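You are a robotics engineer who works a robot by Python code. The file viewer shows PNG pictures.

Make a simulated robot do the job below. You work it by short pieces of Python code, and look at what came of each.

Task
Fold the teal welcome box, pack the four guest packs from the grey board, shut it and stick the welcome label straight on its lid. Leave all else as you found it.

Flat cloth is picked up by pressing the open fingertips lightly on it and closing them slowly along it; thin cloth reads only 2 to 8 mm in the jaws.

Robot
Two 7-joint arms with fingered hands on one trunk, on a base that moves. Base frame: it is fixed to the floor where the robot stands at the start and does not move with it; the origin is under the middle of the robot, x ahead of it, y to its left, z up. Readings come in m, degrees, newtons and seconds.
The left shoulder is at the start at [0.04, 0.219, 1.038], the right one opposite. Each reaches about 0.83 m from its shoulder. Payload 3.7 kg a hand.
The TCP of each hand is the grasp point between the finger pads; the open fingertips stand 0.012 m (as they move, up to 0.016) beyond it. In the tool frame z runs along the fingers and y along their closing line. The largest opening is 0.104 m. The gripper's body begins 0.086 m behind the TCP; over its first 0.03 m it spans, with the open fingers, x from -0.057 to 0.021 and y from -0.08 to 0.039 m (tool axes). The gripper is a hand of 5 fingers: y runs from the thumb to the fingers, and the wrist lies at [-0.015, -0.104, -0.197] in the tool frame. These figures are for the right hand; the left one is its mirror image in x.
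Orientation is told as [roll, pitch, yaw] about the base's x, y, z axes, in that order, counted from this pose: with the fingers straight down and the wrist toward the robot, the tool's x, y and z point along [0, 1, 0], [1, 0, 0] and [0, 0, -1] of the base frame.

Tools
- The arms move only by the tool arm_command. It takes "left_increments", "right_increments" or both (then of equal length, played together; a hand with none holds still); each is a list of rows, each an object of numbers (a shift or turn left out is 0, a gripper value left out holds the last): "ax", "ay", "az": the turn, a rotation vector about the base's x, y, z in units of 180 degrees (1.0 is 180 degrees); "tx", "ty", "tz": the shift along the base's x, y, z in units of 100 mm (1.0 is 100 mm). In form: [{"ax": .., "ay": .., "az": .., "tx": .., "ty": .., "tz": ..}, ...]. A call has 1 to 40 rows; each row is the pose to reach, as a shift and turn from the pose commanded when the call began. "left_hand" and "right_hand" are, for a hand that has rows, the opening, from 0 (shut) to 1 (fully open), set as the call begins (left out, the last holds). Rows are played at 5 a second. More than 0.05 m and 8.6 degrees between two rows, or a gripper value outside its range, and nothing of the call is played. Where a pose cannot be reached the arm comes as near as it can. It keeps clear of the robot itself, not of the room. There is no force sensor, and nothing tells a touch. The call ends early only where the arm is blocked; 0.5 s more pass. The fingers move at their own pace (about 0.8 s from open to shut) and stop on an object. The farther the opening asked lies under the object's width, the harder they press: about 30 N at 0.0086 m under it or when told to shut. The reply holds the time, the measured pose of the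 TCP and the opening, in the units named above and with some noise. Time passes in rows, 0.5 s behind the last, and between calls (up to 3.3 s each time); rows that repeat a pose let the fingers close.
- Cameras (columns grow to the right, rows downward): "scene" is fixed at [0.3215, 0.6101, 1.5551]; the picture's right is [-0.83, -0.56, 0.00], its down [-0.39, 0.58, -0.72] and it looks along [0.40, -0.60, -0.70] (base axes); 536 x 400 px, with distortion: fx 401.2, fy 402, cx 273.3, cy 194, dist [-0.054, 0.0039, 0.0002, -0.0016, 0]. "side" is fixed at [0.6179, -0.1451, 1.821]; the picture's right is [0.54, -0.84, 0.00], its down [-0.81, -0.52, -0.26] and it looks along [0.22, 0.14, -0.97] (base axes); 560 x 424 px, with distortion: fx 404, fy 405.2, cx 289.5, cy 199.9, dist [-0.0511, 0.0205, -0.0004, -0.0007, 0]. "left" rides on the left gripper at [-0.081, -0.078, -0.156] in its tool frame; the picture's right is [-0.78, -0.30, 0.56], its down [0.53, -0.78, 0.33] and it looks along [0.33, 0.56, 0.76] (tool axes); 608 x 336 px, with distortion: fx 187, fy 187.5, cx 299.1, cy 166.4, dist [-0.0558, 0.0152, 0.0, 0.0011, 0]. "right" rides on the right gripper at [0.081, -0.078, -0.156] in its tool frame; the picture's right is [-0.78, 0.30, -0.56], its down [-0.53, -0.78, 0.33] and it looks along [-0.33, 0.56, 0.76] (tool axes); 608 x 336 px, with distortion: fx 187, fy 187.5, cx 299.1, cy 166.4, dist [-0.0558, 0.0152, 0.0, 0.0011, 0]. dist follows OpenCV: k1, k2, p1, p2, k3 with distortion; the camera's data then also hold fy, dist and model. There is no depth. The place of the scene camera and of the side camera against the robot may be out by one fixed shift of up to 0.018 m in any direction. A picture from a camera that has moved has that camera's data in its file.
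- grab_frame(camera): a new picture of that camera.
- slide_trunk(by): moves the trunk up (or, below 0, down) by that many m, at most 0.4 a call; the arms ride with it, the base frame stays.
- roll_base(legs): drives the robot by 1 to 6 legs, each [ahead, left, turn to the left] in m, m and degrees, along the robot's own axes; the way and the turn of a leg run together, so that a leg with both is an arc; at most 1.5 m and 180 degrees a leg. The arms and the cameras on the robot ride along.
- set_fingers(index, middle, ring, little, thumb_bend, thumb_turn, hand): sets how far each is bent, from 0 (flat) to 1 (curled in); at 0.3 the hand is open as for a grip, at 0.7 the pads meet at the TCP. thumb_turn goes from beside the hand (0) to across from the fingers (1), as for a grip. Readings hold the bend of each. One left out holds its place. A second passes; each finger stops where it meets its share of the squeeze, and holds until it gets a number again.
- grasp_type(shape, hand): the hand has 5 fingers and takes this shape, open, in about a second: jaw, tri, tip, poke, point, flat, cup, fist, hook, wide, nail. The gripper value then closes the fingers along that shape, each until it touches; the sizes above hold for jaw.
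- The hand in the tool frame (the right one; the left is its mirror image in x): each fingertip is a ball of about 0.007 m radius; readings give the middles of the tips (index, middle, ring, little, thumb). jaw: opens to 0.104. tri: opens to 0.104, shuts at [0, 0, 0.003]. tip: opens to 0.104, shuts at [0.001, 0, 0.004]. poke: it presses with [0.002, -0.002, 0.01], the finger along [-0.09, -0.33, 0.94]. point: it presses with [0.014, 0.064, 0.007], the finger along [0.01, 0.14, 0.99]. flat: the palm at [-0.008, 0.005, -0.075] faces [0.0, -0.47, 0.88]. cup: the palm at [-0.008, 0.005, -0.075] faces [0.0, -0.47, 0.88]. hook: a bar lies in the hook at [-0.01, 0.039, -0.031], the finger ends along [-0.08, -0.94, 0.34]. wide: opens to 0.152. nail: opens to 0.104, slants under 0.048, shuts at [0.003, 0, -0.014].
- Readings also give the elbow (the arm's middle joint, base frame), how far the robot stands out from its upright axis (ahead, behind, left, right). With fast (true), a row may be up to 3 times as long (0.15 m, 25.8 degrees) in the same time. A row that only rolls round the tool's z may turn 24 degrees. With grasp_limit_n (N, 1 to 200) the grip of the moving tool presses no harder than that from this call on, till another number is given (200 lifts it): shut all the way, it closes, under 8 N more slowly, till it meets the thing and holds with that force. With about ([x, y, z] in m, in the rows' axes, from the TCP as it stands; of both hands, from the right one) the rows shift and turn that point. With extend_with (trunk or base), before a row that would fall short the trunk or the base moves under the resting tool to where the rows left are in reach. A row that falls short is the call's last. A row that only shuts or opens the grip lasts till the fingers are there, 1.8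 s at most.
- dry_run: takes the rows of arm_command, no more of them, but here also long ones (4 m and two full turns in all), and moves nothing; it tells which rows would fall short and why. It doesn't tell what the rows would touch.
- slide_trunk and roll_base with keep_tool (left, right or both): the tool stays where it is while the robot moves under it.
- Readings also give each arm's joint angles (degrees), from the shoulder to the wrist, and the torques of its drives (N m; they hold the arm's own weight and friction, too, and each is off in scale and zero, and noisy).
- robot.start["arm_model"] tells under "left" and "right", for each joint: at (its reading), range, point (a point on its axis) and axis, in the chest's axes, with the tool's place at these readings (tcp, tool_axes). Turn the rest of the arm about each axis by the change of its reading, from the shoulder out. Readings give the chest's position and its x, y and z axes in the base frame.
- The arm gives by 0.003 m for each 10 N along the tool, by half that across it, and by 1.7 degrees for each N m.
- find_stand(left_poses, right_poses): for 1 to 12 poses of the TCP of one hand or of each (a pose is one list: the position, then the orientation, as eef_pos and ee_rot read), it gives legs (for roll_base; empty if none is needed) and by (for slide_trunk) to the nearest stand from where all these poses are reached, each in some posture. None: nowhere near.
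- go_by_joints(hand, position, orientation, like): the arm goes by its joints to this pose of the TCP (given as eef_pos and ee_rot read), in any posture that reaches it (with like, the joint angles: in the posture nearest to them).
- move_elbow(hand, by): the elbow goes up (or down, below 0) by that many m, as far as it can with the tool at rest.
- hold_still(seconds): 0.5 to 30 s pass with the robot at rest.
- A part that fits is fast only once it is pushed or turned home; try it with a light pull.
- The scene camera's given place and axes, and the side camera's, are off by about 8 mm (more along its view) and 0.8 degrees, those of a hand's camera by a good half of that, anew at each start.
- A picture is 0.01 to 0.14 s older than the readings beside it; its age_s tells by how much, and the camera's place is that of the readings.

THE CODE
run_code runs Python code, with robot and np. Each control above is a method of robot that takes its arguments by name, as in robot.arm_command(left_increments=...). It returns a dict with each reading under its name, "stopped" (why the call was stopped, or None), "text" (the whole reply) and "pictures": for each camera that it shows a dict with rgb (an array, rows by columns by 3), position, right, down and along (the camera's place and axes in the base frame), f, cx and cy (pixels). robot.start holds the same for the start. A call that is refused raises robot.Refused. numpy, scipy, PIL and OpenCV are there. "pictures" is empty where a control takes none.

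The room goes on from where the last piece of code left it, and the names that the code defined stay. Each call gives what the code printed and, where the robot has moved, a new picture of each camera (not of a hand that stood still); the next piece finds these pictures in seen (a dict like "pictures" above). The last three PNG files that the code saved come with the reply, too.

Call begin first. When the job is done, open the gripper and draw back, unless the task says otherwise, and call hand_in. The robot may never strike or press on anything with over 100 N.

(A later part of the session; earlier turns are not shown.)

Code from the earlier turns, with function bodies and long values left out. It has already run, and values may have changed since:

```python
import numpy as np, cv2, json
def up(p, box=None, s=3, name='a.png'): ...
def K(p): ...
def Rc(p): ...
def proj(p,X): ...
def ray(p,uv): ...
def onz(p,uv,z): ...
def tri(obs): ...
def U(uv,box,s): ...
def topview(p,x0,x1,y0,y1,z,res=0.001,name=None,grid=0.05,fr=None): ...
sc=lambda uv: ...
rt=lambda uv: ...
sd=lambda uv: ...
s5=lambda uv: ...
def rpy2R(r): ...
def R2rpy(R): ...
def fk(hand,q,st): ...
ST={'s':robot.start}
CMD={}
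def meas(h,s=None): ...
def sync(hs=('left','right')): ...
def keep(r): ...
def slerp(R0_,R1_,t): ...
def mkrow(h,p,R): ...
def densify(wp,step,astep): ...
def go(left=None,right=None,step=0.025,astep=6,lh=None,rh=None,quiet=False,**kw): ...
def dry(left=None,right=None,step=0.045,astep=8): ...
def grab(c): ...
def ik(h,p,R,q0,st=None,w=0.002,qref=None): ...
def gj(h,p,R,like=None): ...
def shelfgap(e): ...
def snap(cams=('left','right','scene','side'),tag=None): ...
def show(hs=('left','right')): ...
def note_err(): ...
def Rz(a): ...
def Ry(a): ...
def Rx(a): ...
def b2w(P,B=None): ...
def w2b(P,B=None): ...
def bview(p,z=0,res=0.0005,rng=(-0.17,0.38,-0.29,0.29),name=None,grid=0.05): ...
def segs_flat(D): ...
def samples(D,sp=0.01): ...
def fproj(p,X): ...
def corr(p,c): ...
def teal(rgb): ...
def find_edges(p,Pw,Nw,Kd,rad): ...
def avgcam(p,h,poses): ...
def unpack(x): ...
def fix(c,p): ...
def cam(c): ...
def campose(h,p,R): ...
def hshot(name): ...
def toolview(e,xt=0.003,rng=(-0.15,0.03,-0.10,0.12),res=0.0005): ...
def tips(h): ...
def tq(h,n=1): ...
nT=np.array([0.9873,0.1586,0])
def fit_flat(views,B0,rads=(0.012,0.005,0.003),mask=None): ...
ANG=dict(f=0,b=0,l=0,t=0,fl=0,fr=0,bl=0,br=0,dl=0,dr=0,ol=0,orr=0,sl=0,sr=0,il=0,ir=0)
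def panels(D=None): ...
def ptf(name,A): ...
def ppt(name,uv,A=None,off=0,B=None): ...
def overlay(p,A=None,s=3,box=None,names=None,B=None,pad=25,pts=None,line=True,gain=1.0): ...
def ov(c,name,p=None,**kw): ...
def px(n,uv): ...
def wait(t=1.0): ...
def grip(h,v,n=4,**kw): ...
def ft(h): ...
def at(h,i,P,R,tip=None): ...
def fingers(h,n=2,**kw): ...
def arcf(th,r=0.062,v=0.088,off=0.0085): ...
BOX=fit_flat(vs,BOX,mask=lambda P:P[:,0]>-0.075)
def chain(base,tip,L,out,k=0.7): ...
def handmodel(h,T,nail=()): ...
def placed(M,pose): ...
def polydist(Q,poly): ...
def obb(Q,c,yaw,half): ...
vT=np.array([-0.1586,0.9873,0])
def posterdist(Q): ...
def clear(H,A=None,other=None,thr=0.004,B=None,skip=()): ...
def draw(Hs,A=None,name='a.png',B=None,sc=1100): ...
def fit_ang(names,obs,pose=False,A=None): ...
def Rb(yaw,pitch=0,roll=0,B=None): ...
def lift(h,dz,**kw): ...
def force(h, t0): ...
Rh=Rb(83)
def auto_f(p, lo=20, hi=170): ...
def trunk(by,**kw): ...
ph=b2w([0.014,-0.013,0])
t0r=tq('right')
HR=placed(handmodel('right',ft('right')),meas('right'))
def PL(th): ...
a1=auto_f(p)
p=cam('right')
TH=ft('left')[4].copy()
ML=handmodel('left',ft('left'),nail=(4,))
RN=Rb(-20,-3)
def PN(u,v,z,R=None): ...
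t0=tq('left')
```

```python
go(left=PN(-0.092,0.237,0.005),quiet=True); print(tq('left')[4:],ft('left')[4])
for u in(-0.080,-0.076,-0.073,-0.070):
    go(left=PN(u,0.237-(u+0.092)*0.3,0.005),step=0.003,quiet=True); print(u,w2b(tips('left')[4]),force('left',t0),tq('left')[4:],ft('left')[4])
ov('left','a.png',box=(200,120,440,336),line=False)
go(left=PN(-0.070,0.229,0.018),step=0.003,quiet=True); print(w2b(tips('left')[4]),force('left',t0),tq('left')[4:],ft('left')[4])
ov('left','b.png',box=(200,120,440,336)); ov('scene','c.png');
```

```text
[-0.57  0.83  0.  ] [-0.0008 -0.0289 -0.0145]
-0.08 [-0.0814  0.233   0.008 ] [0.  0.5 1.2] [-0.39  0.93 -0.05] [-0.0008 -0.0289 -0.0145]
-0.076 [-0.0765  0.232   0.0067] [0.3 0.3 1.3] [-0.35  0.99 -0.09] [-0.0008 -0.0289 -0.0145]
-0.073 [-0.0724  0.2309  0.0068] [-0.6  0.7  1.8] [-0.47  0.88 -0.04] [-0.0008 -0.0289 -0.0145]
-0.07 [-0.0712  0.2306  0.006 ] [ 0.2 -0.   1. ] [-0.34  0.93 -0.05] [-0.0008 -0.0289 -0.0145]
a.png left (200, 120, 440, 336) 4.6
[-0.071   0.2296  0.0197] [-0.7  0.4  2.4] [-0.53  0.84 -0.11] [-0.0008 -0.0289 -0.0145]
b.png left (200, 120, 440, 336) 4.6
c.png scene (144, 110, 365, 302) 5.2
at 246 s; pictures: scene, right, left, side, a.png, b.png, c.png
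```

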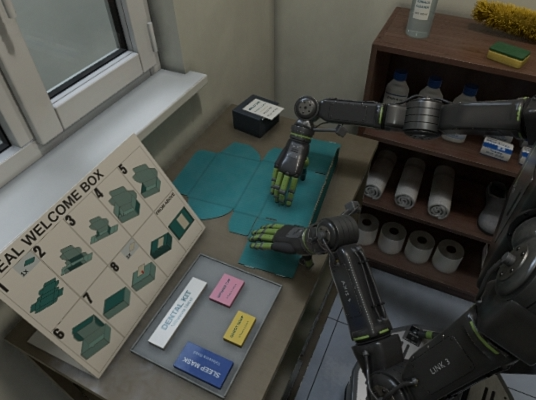

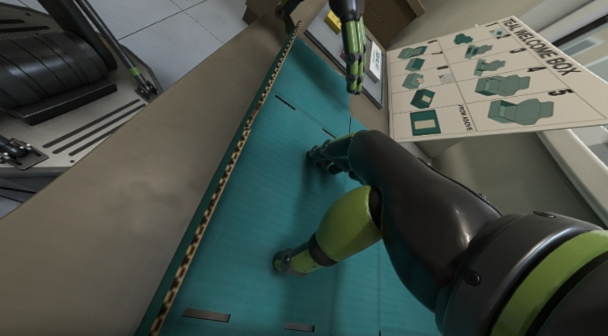

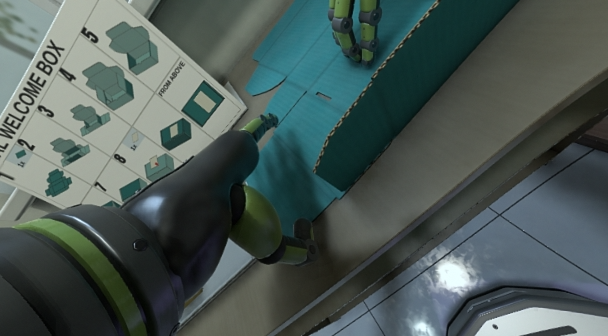

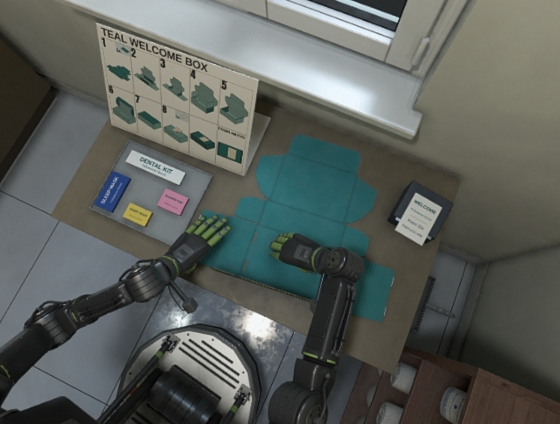

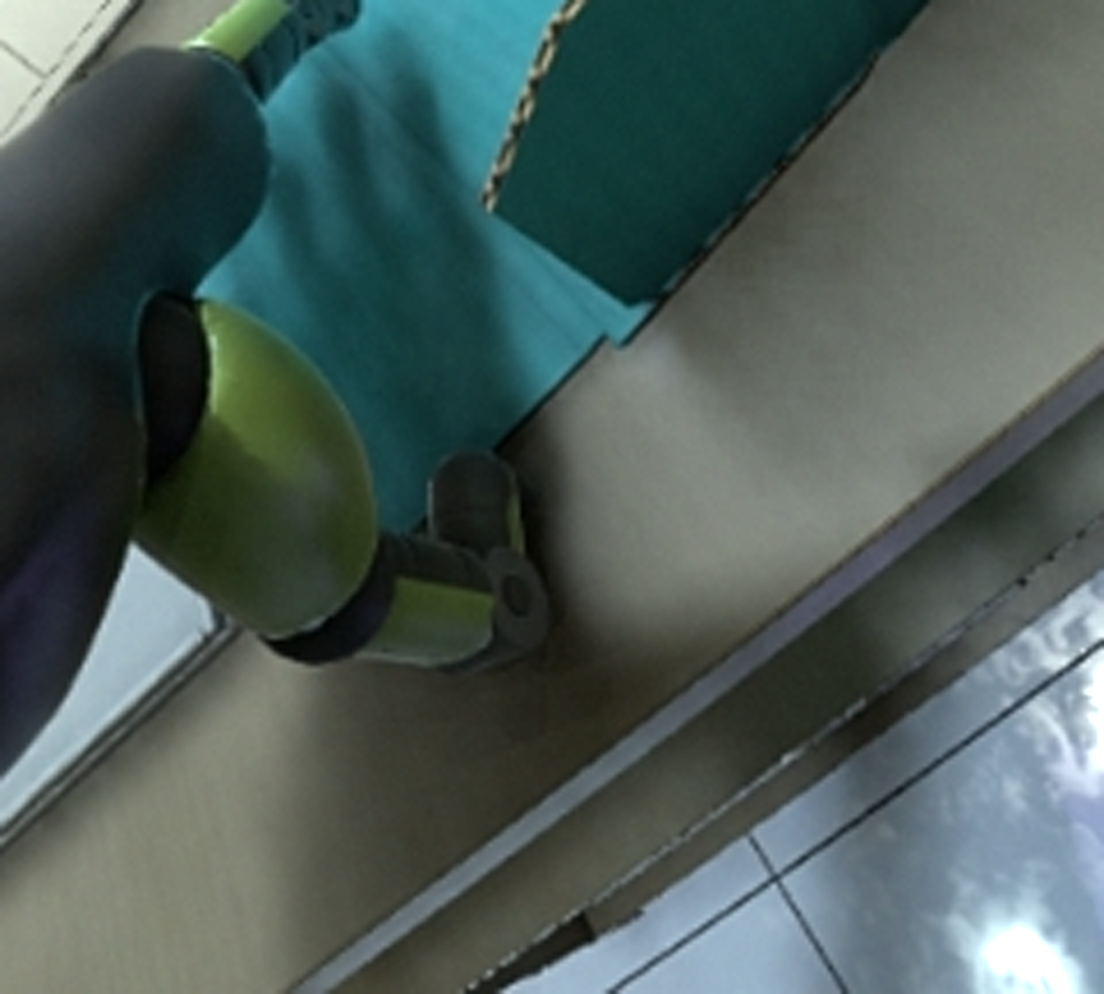

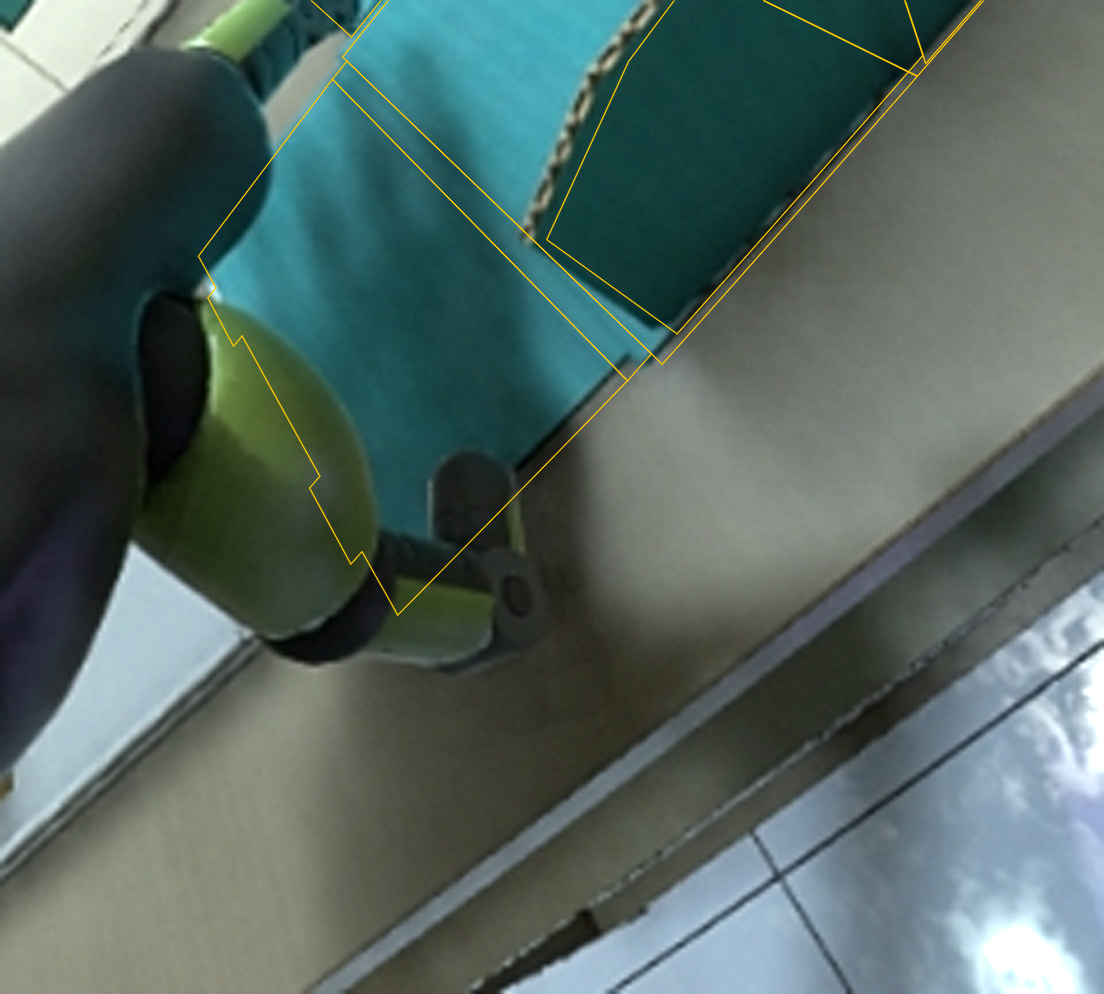

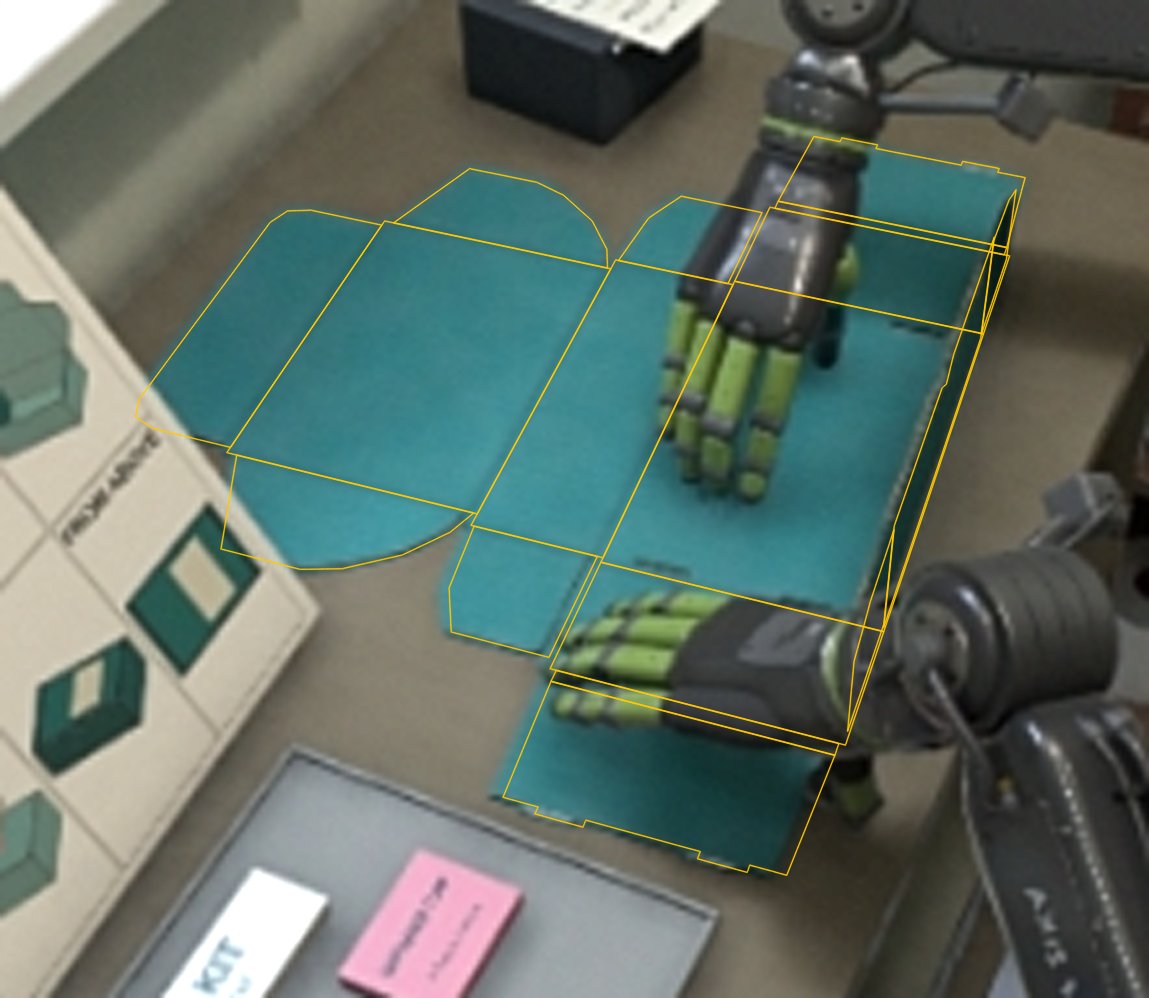

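```python
go(left=PN(-0.090,0.235,0.018),quiet=True)
BOX=fit_flat([cam('side'),cam('scene')],BOX,mask=lambda P:P[:,0]>-0.072); RN=Rb(-20,-3)
go(left=PN(-0.085,0.235,0.010),quiet=True); t0=tq('left')
for z in(0.006,0.004,0.002,0.0):
    go(left=PN(-0.085,0.235,z),quiet=True); print(z,w2b(tips('left')[4]),force('left',t0),tq('left')[3:],ft('left')[4],ft('left')[1])
```

```text
fit [ 0.7136 -0.0787 15.0289] [137, 113] rms 0.24
0.006 [-0.088   0.2345  0.0073] [ 0.5 -0.6 -0.6] [ 6.64 -0.39  1.   -0.08] [-0.0008 -0.0289 -0.0145] [ 0.0106  0.1062 -0.0191]
0.004 [-0.0866  0.234   0.0065] [-0.2 -0.2 -0.3] [ 6.82 -0.4   0.93 -0.08] [-0.0008 -0.0289 -0.0145] [ 0.0106  0.1062 -0.0191]
0.002 [-0.0872  0.2343  0.005 ] [ 0.6 -0.  -0.8] [ 6.45 -0.39  0.95 -0.06] [-0.0008 -0.0289 -0.0145] [ 0.0106  0.1062 -0.0191]
0.0 [-0.0871  0.2336  0.0029] [ 0.4 -0.4 -1.7] [ 5.9  -0.36  0.72 -0.07] [-0.0008 -0.0289 -0.0145] [ 0.0106  0.1062 -0.0191]
at 253 s; pictures: scene, left, side
```

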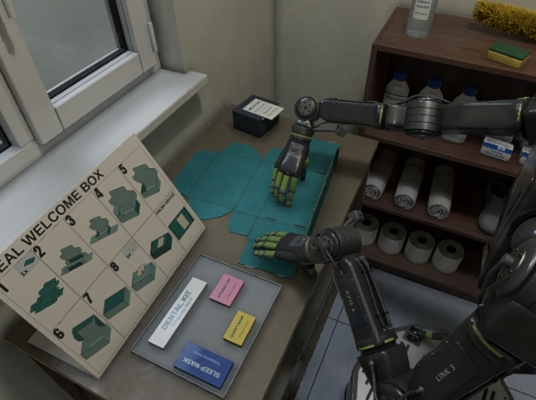

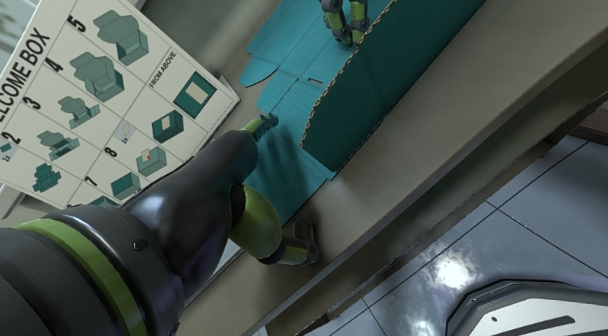

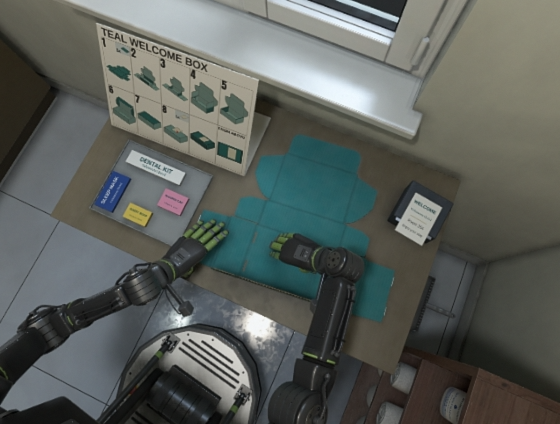

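```python
for u in(-0.078,-0.075,-0.072,-0.069,-0.066):
    go(left=PN(u,0.235-(u+0.085)*0.3,-0.0005),step=0.003,quiet=True); print(u,w2b(tips('left')[4]),force('left',t0),tq('left')[3:],ft('left')[4])
ov('left','a.png',box=(200,120,440,336))
go(left=PN(-0.066,0.229,0.016),step=0.003,quiet=True); print(w2b(tips('left')[4]),force('left',t0),tq('left')[3:],ft('left')[4])
ov('left','b.png',box=(200,120,440,336)); ov('scene','c.png');
```

```text
-0.078 [-0.0788  0.2333  0.0037] [ 2.  -0.2 -3.5] [ 5.72 -0.47  0.95 -0.1 ] [-0.0008 -0.0289 -0.0145]
-0.075 [-0.0776  0.2318  0.0032] [ 2.  -0.9 -3.1] [ 5.72 -0.44  0.95 -0.1 ] [-0.0008 -0.0289 -0.0145]
-0.072 [-0.0764  0.2313  0.0023] [ 2.  -0.9 -3.9] [ 5.21 -0.29  0.83 -0.07] [-0.0013 -0.0302 -0.0143]
-0.069 [-0.0728  0.2299  0.0039] [ 5.7 -1.3 -5.2] [ 4.86 -0.6   1.3  -0.04] [-0.0006 -0.0309 -0.0147]
-0.066 [-0.071   0.2294  0.0031] [ 4.3 -0.7 -2.9] [ 5.69 -0.66  1.3  -0.06] [-0.0006 -0.0309 -0.0147]
a.png left (200, 120, 440, 336) 4.6
[-0.0716  0.2293  0.0152] [ 1.  -0.8  2.7] [ 7.49 -0.51  1.35 -0.03] [-0.0016 -0.0313 -0.0138]
b.png left (200, 120, 440, 336) 4.6
c.png scene (143, 110, 365, 303) 5.2
at 261 s; pictures: scene, right, left, side, a.png, b.png, c.png
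```

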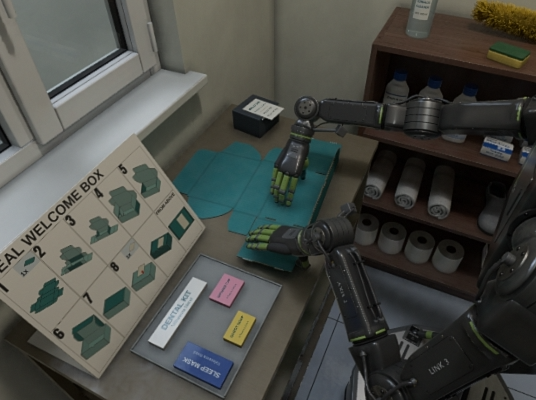

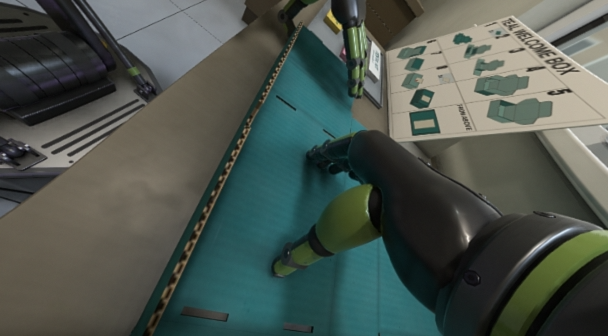

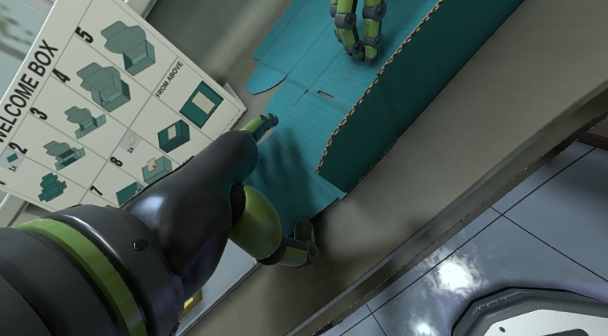

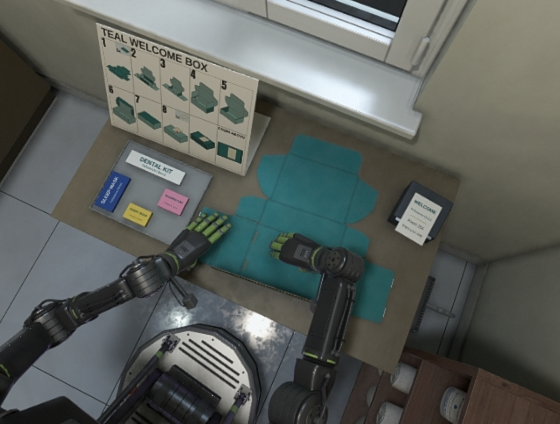

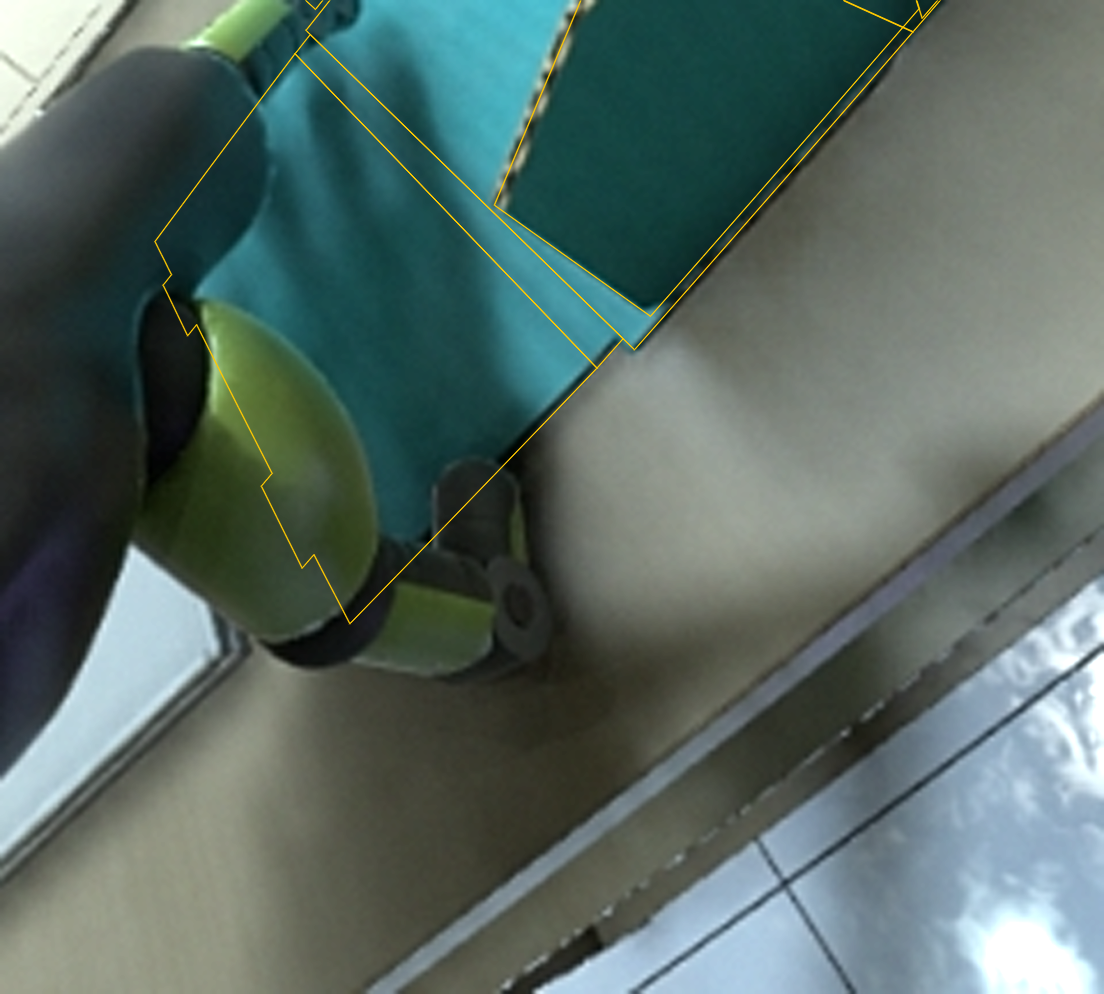

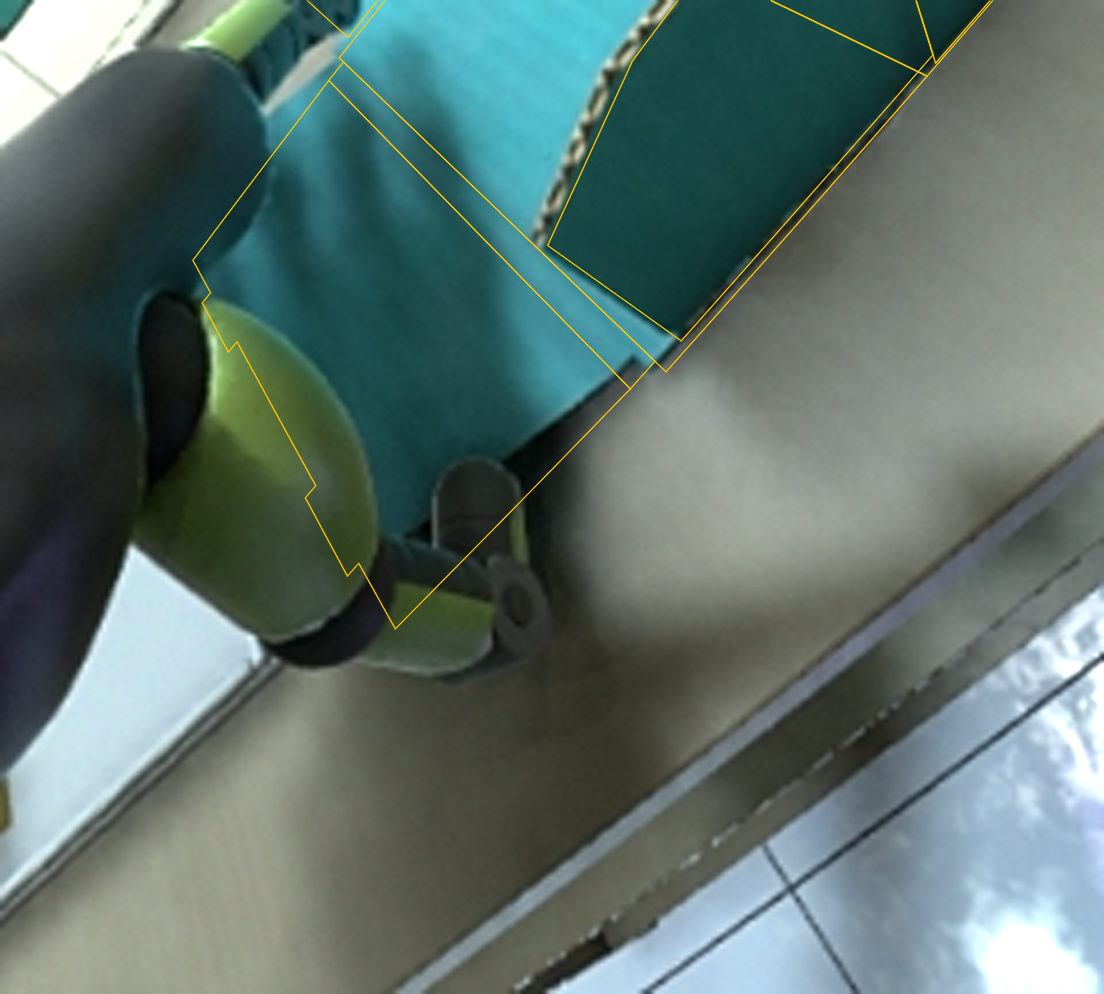

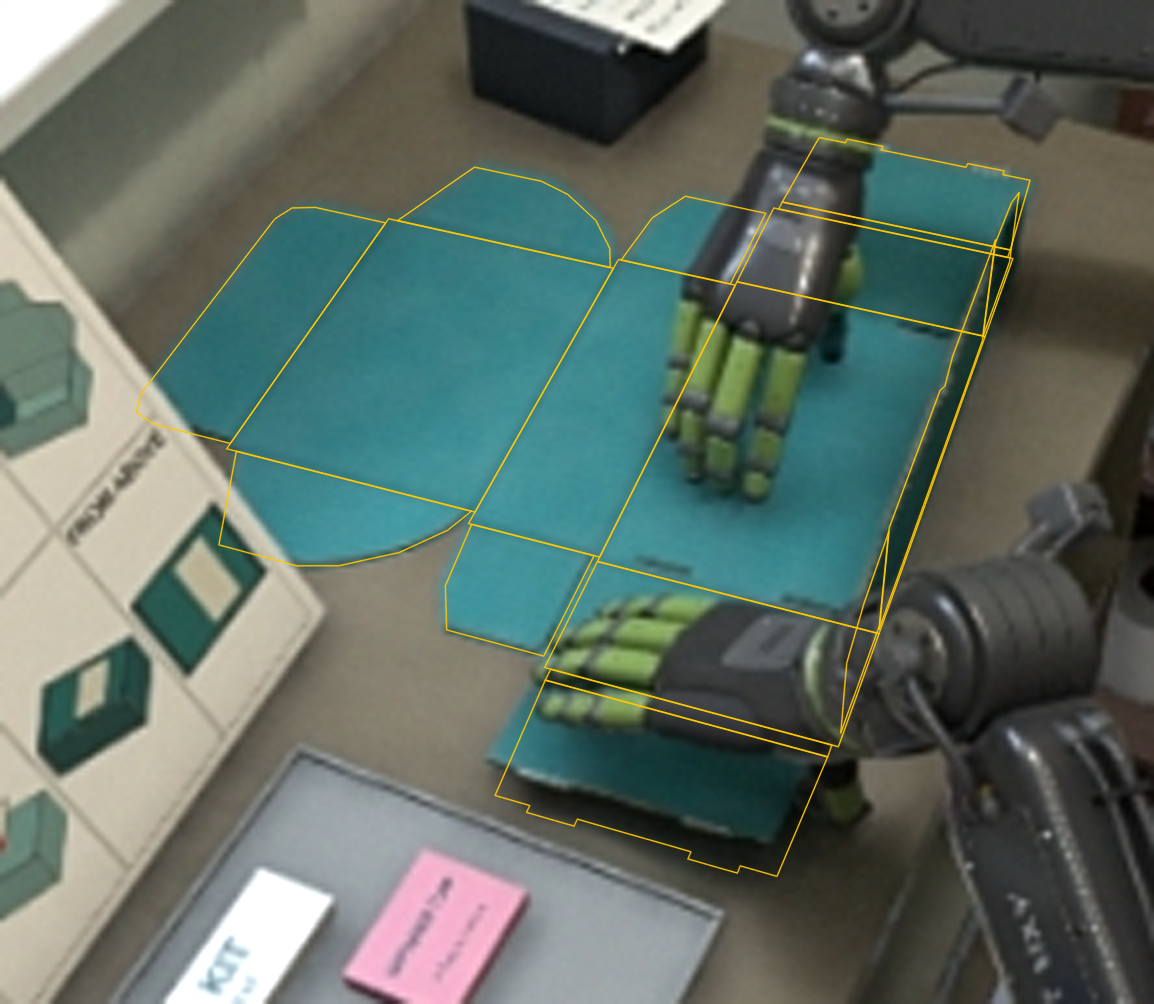

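```python
go(left=[PN(-0.070,0.230,0.006),PN(-0.09,0.236,0.006),PN(-0.10,0.24,0.10)],step=0.008,quiet=True)
go(left=([0.60,0.24,0.95],rpy2R([0,-20,-20])),quiet=True)
lift('right',0.11)
BOX=fit_flat([cam('side'),cam('scene')],BOX,mask=lambda P:P[:,0]>-0.072)
Rg=Rb(0,-5); pg=b2w([-0.0745,-0.012,0.042])
go(right=(pg+[0,0,0.08],Rg),rh=0.5); wait(0.5); print(ft('right'))
print(clear(placed(handmodel('right',ft('right')),(pg,Rg)),thr=0.012))
ov('side','a.png');
```

```text
fit [ 0.7139 -0.0784 14.1993] [138, 94] rms 0.24
right [ 0.6424 -0.1077  0.8855] [-0.1 -5.3 14.3] err mm [-2.2  0.6 -0.9] deg [-0.  -0.3  0.1] open 0.0517 
   q [41.9, 31.6, -44.2, 117.1, 28.5, -86.6, 39.6] elbow [0.3813, -0.3732, 0.9447] gap 0.097
[[ 0.0063  0.0327  0.0039]
 [-0.0118  0.033   0.0035]
 [-0.0272  0.0333  0.0004]
 [-0.0437  0.0353 -0.0118]
 [-0.0002 -0.0341  0.0036]]
{}
a.png side (160, 109, 419, 347) 4.2
at 273 s; pictures: scene, right, left, side, a.png
```

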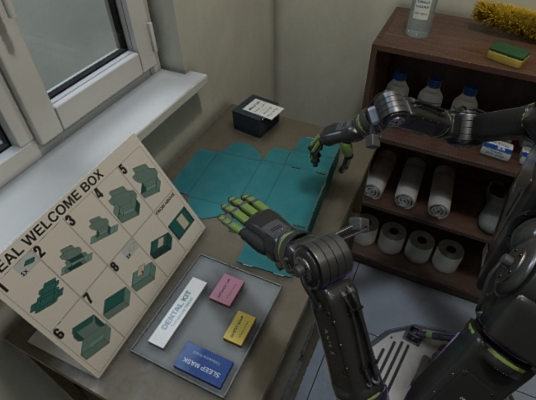

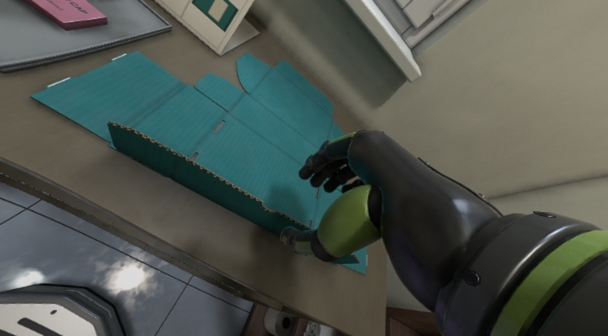

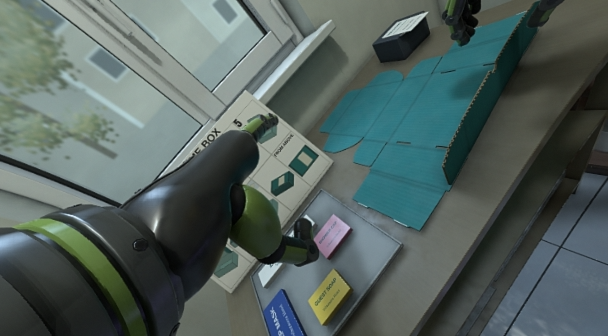

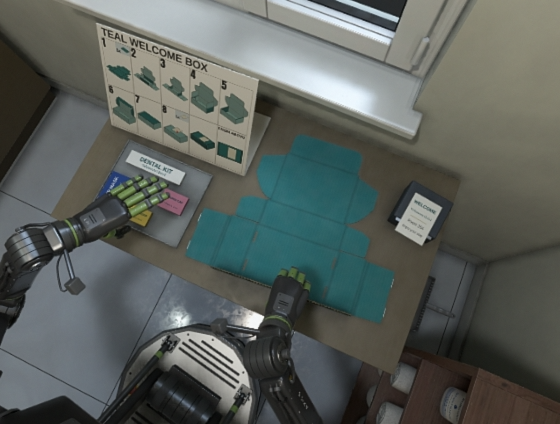

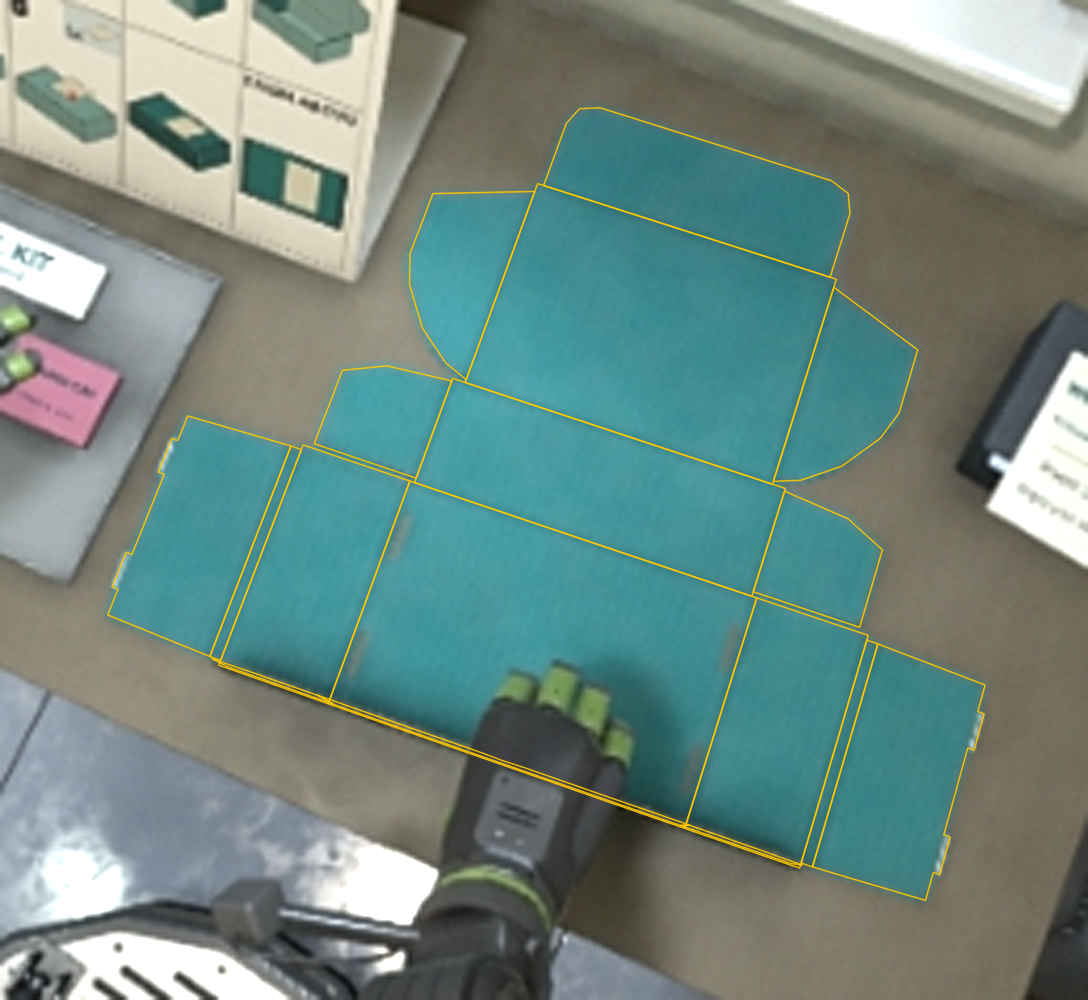

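```python
go(right=(pg,Rg),step=0.015,quiet=True); grip('right',0.0,n=8,grasp_limit_n=10); print(ST['s']['right_opening'],ft('right'))
def move_box(h,cn,yaw,dz=0.0,**kw):
    cb=b2w([0,0,0]); dR=Rz(yaw-BOX['yaw']); p,R=CMD[h]
    go(**{h:(np.r_[cn,BOX['z']+dz]+dR@(p-cb),dR@R)},**kw); BOX['c']=np.array(cn,float); BOX['yaw']=yaw
cn=(0.637*nT+(-0.191)*vT)[:2]; print(cn)
move_box('right',cn,9.1,step=0.005,astep=1.0)
BOX=fit_flat([cam('side'),cam('scene')],BOX,mask=lambda P:P[:,0]>-0.072)
ov('side','a.png');
```

```text
0.0002 [[ 0.0059  0.0033  0.0043]
 [-0.011   0.0042  0.0042]
 [-0.027   0.003   0.0003]
 [-0.0431  0.0012 -0.012 ]
 [ 0.0002 -0.0091  0.0033]]
[ 0.6592 -0.0875]
right [ 0.5856 -0.1087  0.8075] [-0.1 -5.   9.2] err mm [-1.9  2.5  1.1] deg [-0.1 -0.   0.1] open 0.0002 
   q [27.1, 34.0, -48.5, 123.5, 13.2, -83.0, 48.6] elbow [0.3206, -0.3837, 0.9068] gap 0.097
fit [ 0.6595 -0.0949  4.0373] [168, 116] rms 0.25
a.png side (157, 130, 412, 387) 3.9
at 280 s; pictures: scene, right, side, a.png
```

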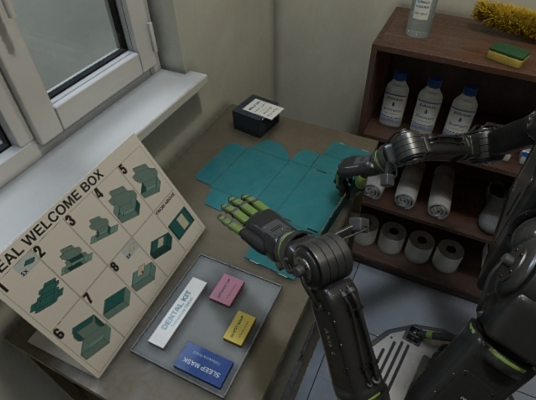

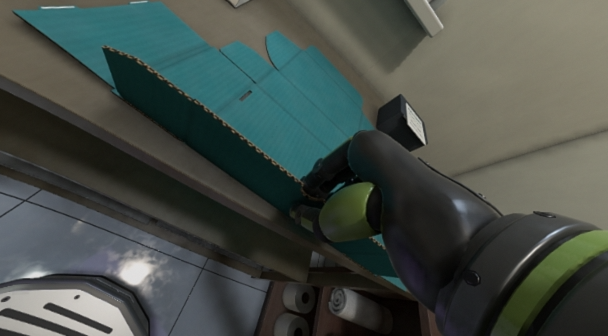

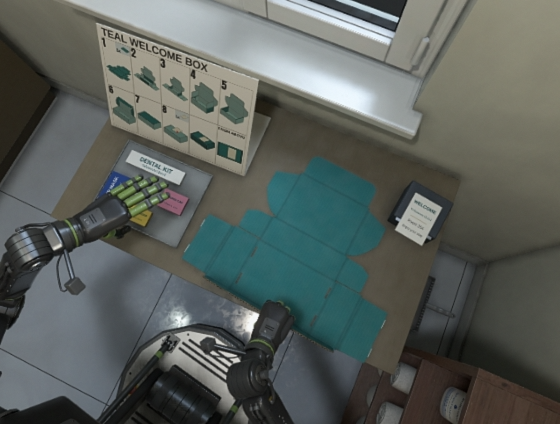

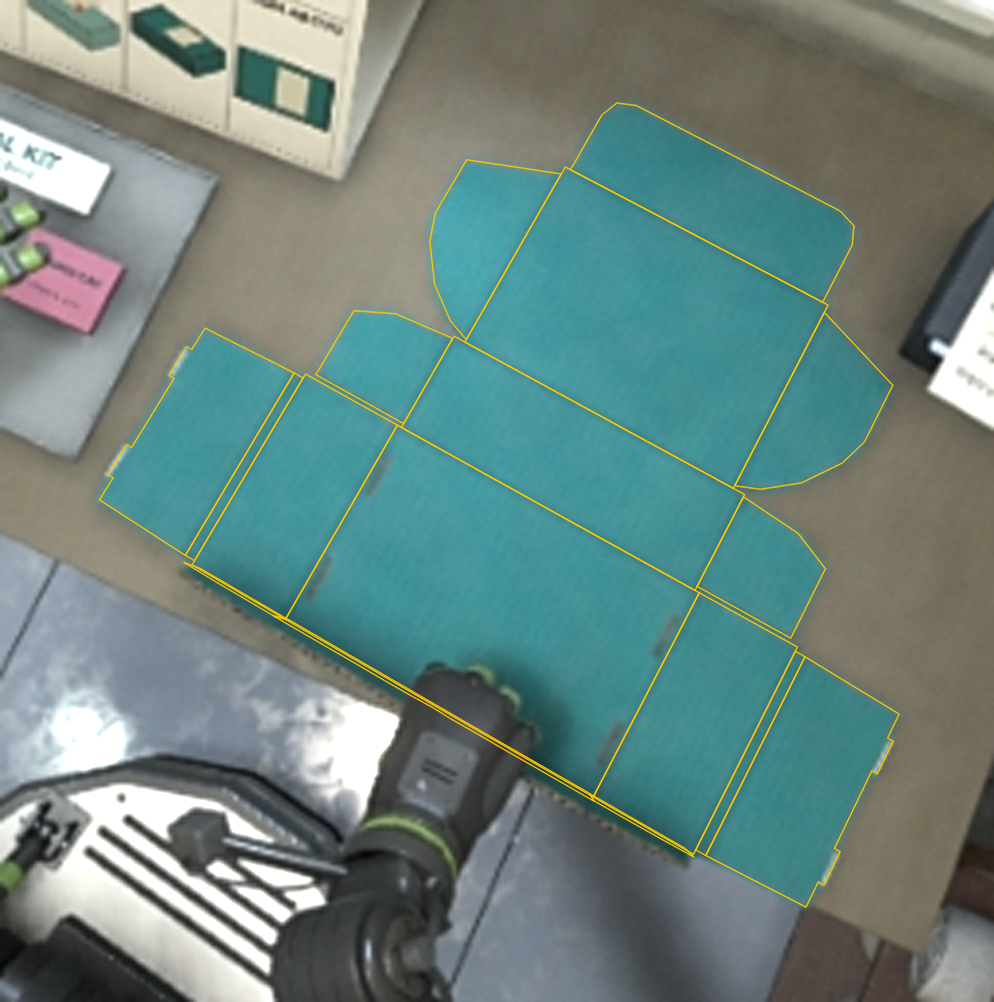

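```python
grip('right',0.6,n=5); lift('right',0.07)
BOX=fit_flat([cam('side'),cam('scene')],BOX,mask=lambda P:P[:,0]>-0.072)
ov('right','a.png',names=['f','fl','fr','base'],box=(60,0,450,336))
keep(robot.grasp_type(shape='nail',hand='left')); wait(1.0); grip('left',0.4,n=8); wait(); print(ft('left'))
for tb,tt in((1.0,0.97),):
    print(fingers('left',n=3,thumb_bend=tb,thumb_turn=tt),ST['s']['left_bend'])
def vst(x,y,hd,z):
    return {'chest position':[x,y,z],'chest axes':Rz(hd).T.tolist()}
NI=ft('left')[0]
for st in(vst(0.2,0,-5,1.10),vst(0.2,0,0,1.10),vst(0.2,0,-5,1.06)):
    ps=at('left',0,b2w([0.295,0.125,0.004]),Rb(0,0),NI); print('L',ik('left',*ps,[50,20,-40,50,20,-70,20],st))
    ps=at('left',0,b2w([-0.04,0.125,0.165]),Rb(0,-20),NI); print('L2',ik('left',*ps,[50,20,-40,120,20,-70,20],st))
    q=ik('right',b2w([-0.07,-0.05,0.01]),Rb(25,0),ST['s']['right_joint angles'],st); print('R',q,shelfgap(q[3]))
```

```text
fit [ 0.6596 -0.0947  4.0088] [166, 114] rms 0.27
a.png right (60, 0, 450, 336) 3.0
[[-0.0007  0.0281 -0.0145]
 [ 0.0086 -0.0043 -0.0463]
 [ 0.0256 -0.0071 -0.0559]
 [ 0.0372 -0.009  -0.0622]
 [-0.0008 -0.0278 -0.0151]]
[[-0.0007  0.0281 -0.0145]
 [ 0.0088 -0.0039 -0.0473]
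 [ 0.0256 -0.0071 -0.0559]
 [ 0.0371 -0.0079 -0.0624]
 [-0.0129  0.036  -0.0349]] [0.63, 0.93, 0.95, 0.96, 1.0, 0.92]
L (array([ 62.5155,  -0.1705, -40.2454,  34.0859,  13.9713, -58.6734,  36.316 ]), np.float64(9.771618559019044e-06), np.float64(0.002002423945712408), array([0.5444, 0.1769, 0.9678]))
L2 (array([  19.8727,   -2.0902,  -47.2541,  138.8555,  -36.6078, -114.    ,   31.2143]), np.float64(1.2511848417318346e-05), np.float64(0.004213053123688323), array([0.376 , 0.179 , 0.8075]))
R (array([ 28.6041,  42.0473, -45.34  , 125.2173,  37.0125, -74.2865,  24.9881]), np.float64(3.787535690313634e-06), np.float64(0.0022448368104251793), array([ 0.3317, -0.4332,  0.8928])) 0.04642876248409426
L (array([ 72.2784, -12.8952, -41.3162,   7.9056,  17.2743, -45.484 ,  31.5499]), np.float64(0.0015094792324744763), np.float64(0.3589803202255008), array([0.5355, 0.1365, 1.0219]))
L2 (array([  24.0295,   -1.8509,  -51.2478,  135.5621,  -31.431 , -114.    ,   35.2716]), np.float64(1.158804868203439e-05), np.float64(0.00414199039812302), array([0.3797, 0.1941, 0.8165]))
R (array([ 24.4606,  48.5176, -42.385 , 129.0123,  36.4463, -72.4745,  29.3696]), np.float64(4.476691904075198e-06), np.float64(0.0024434943244959996), array([ 0.3439, -0.4469,  0.9069])) 0.030770405111388358
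L (array([ 63.8393,   1.4163, -39.4002,  40.4791,  14.8107, -65.4048,  35.7403]), np.float64(5.454434684341439e-06), np.float64(0.0014067370755625626), array([0.5485, 0.1856, 0.9346]))
L2 (array([  99.3087,   20.3486,  -98.7076,  139.6554,   44.8856, -114.    ,  121.2474]), np.float64(2.9153346719726145e-05), np.float64(0.013864365075020117), array([0.5658, 0.2813, 1.1068]))
R (array([ 32.2414,  40.9901, -41.8355, 128.2936,  41.3437, -81.3361,  25.4891]), np.float64(3.4945590383097987e-06), np.float64(0.0020593886359861033), array([ 0.3473, -0.4307,  0.8593])) 0.04612357315111894
at 293 s; pictures: scene, right, left, side, a.png
```

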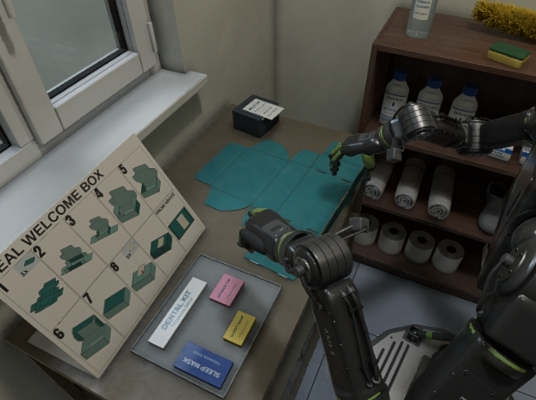

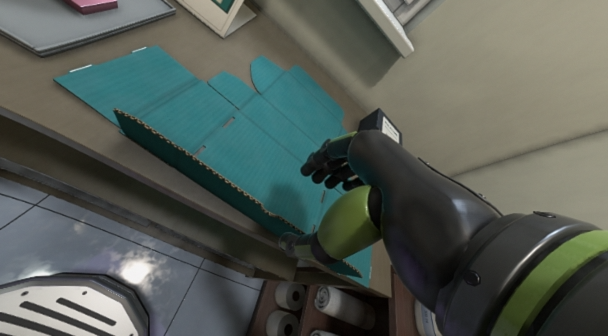

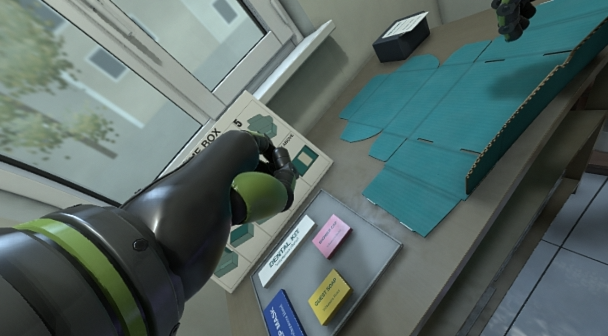

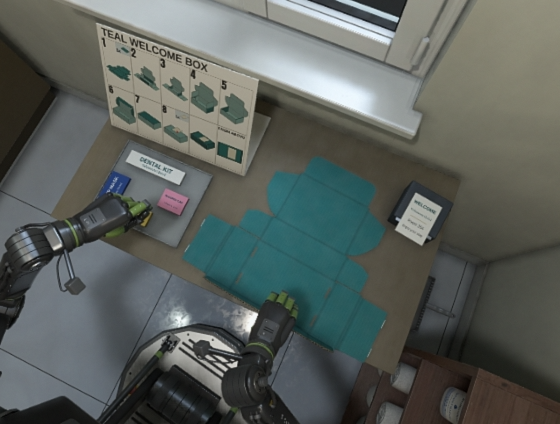

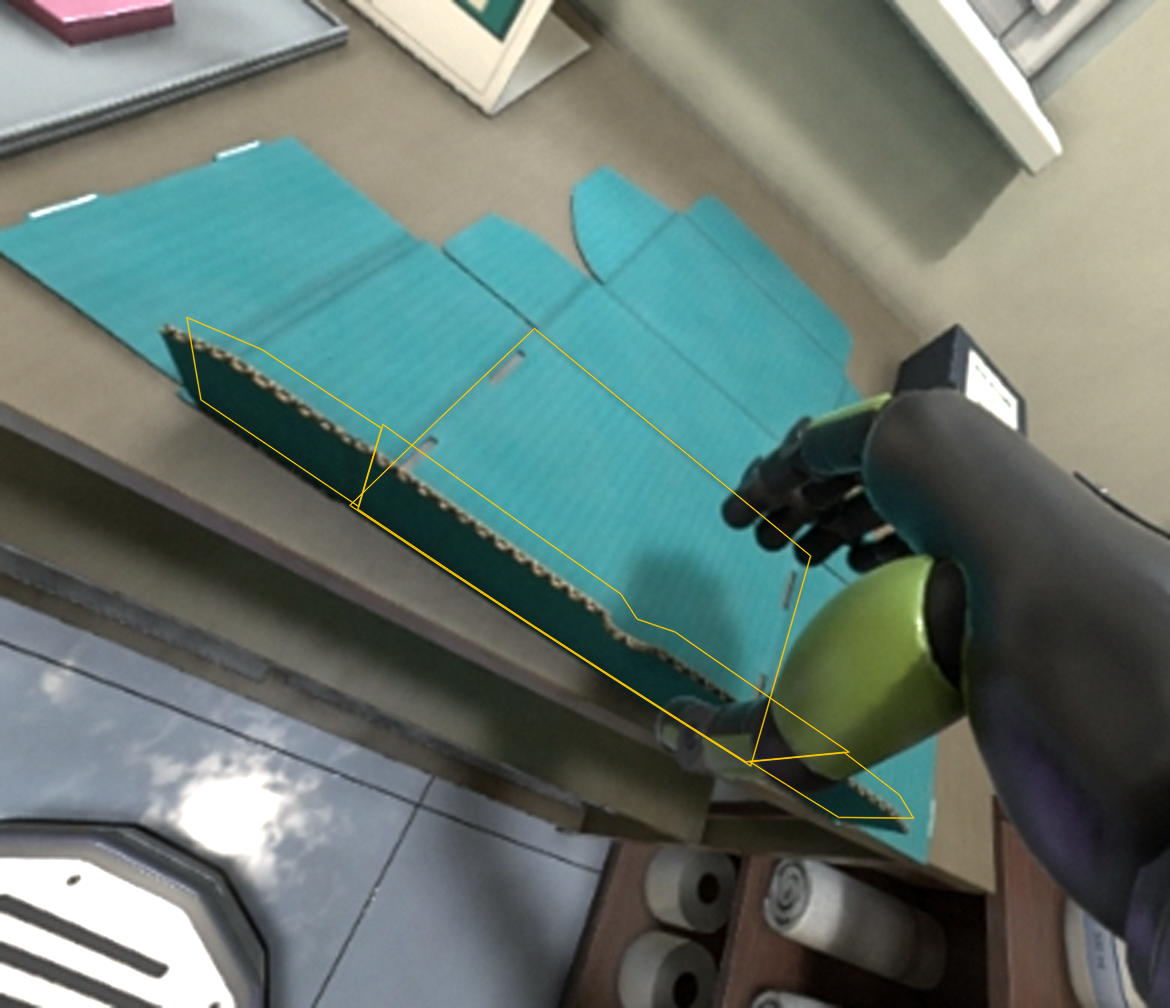

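```python
ANG['f']=82
def roll(legs,**kw):
    s0=ST['s']; a=np.array(s0['robot x, y, heading']); r=keep(robot.roll_base(legs=legs,**kw)); b=np.array(r['robot x, y, heading'])
    for h in CMD:
        if kw.get('keep_tool') in (h,'both'): continue
        dR=Rz(b[2]-a[2]); p=np.r_[b[:2],0]+dR@(CMD[h][0]-np.r_[a[:2],0]); m=meas(h); CMD[h]=((p+m[0])/2,slerp(dR@CMD[h][1],m[1],0.5))
    print('base',b,r['chest position']); show()
Rh=Rb(78)
go(right=(b2w([-0.05,-0.02,0.16]),Rh),rh=1.0,quiet=True)
roll([[0.05,0.002,-5]])
trunk(-0.045)
ph=b2w([-0.012,-0.02,0]); go(right=[(ph+[0,0,0.10],Rh),(ph+[0,0,0.02],Rh)],quiet=True); t0r=tq('right')
go(right=(ph+[0,0,0.003],Rh),step=0.006); print(force('right',t0r))
```

```text
base [ 0.1968  0.0006 -5.3   ] [0.1997, 0.0001, 1.1425]
left [0.669  0.1983 0.9527] [  0.1 -19.9 -25. ] err mm [-0.1  1.9  1.4] deg [0.1 0.  0.2] open 0.0093 
   q [12.5, 37.0, 3.5, 133.5, 44.4, -79.8, 9.1] elbow [0.3473, 0.3963, 0.901] 
right [ 0.6474 -0.1554  0.9246] [ 0.1 -0.2 77.2] err mm [0.4 3.9 0.1] deg [0.1 0.  0.3] open 0.0982 
   q [53.4, 36.6, -41.4, 100.9, 84.6, -85.8, -32.5] elbow [0.4244, -0.4207, 0.9993] gap 0.042
left [0.6699 0.1997 0.9087] [  0.1 -19.9 -25. ] err mm [0.8 3.3 2.4] deg [0.1 0.  0.2] open 0.0093 
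   q [12.3, 36.9, 3.4, 133.3, 44.2, -79.5, 8.9] elbow [0.3431, 0.4, 0.8554] 
right [ 0.6475 -0.1562  0.8792] [ 0.1 -0.2 77.2] err mm [ 0.5  3.1 -0.3] deg [0.1 0.  0.3] open 0.0982 
   q [53.2, 36.4, -41.3, 100.6, 84.4, -85.8, -32.8] elbow [0.422, -0.4184, 0.9548] gap 0.045
right [ 0.6497 -0.1104  0.7728] [-0.3 -1.  82.3] err mm [0.7 5.  5.4] deg [ 0.9 -0.4  0.3] open 0.0976 
   q [44.8, 30.0, -47.6, 93.0, 77.3, -76.0, -43.9] elbow [0.4132, -0.3824, 0.9088] gap 0.082
[ 1.   0.2 -8.9]
at 302 s; pictures: scene, right, left, side
```

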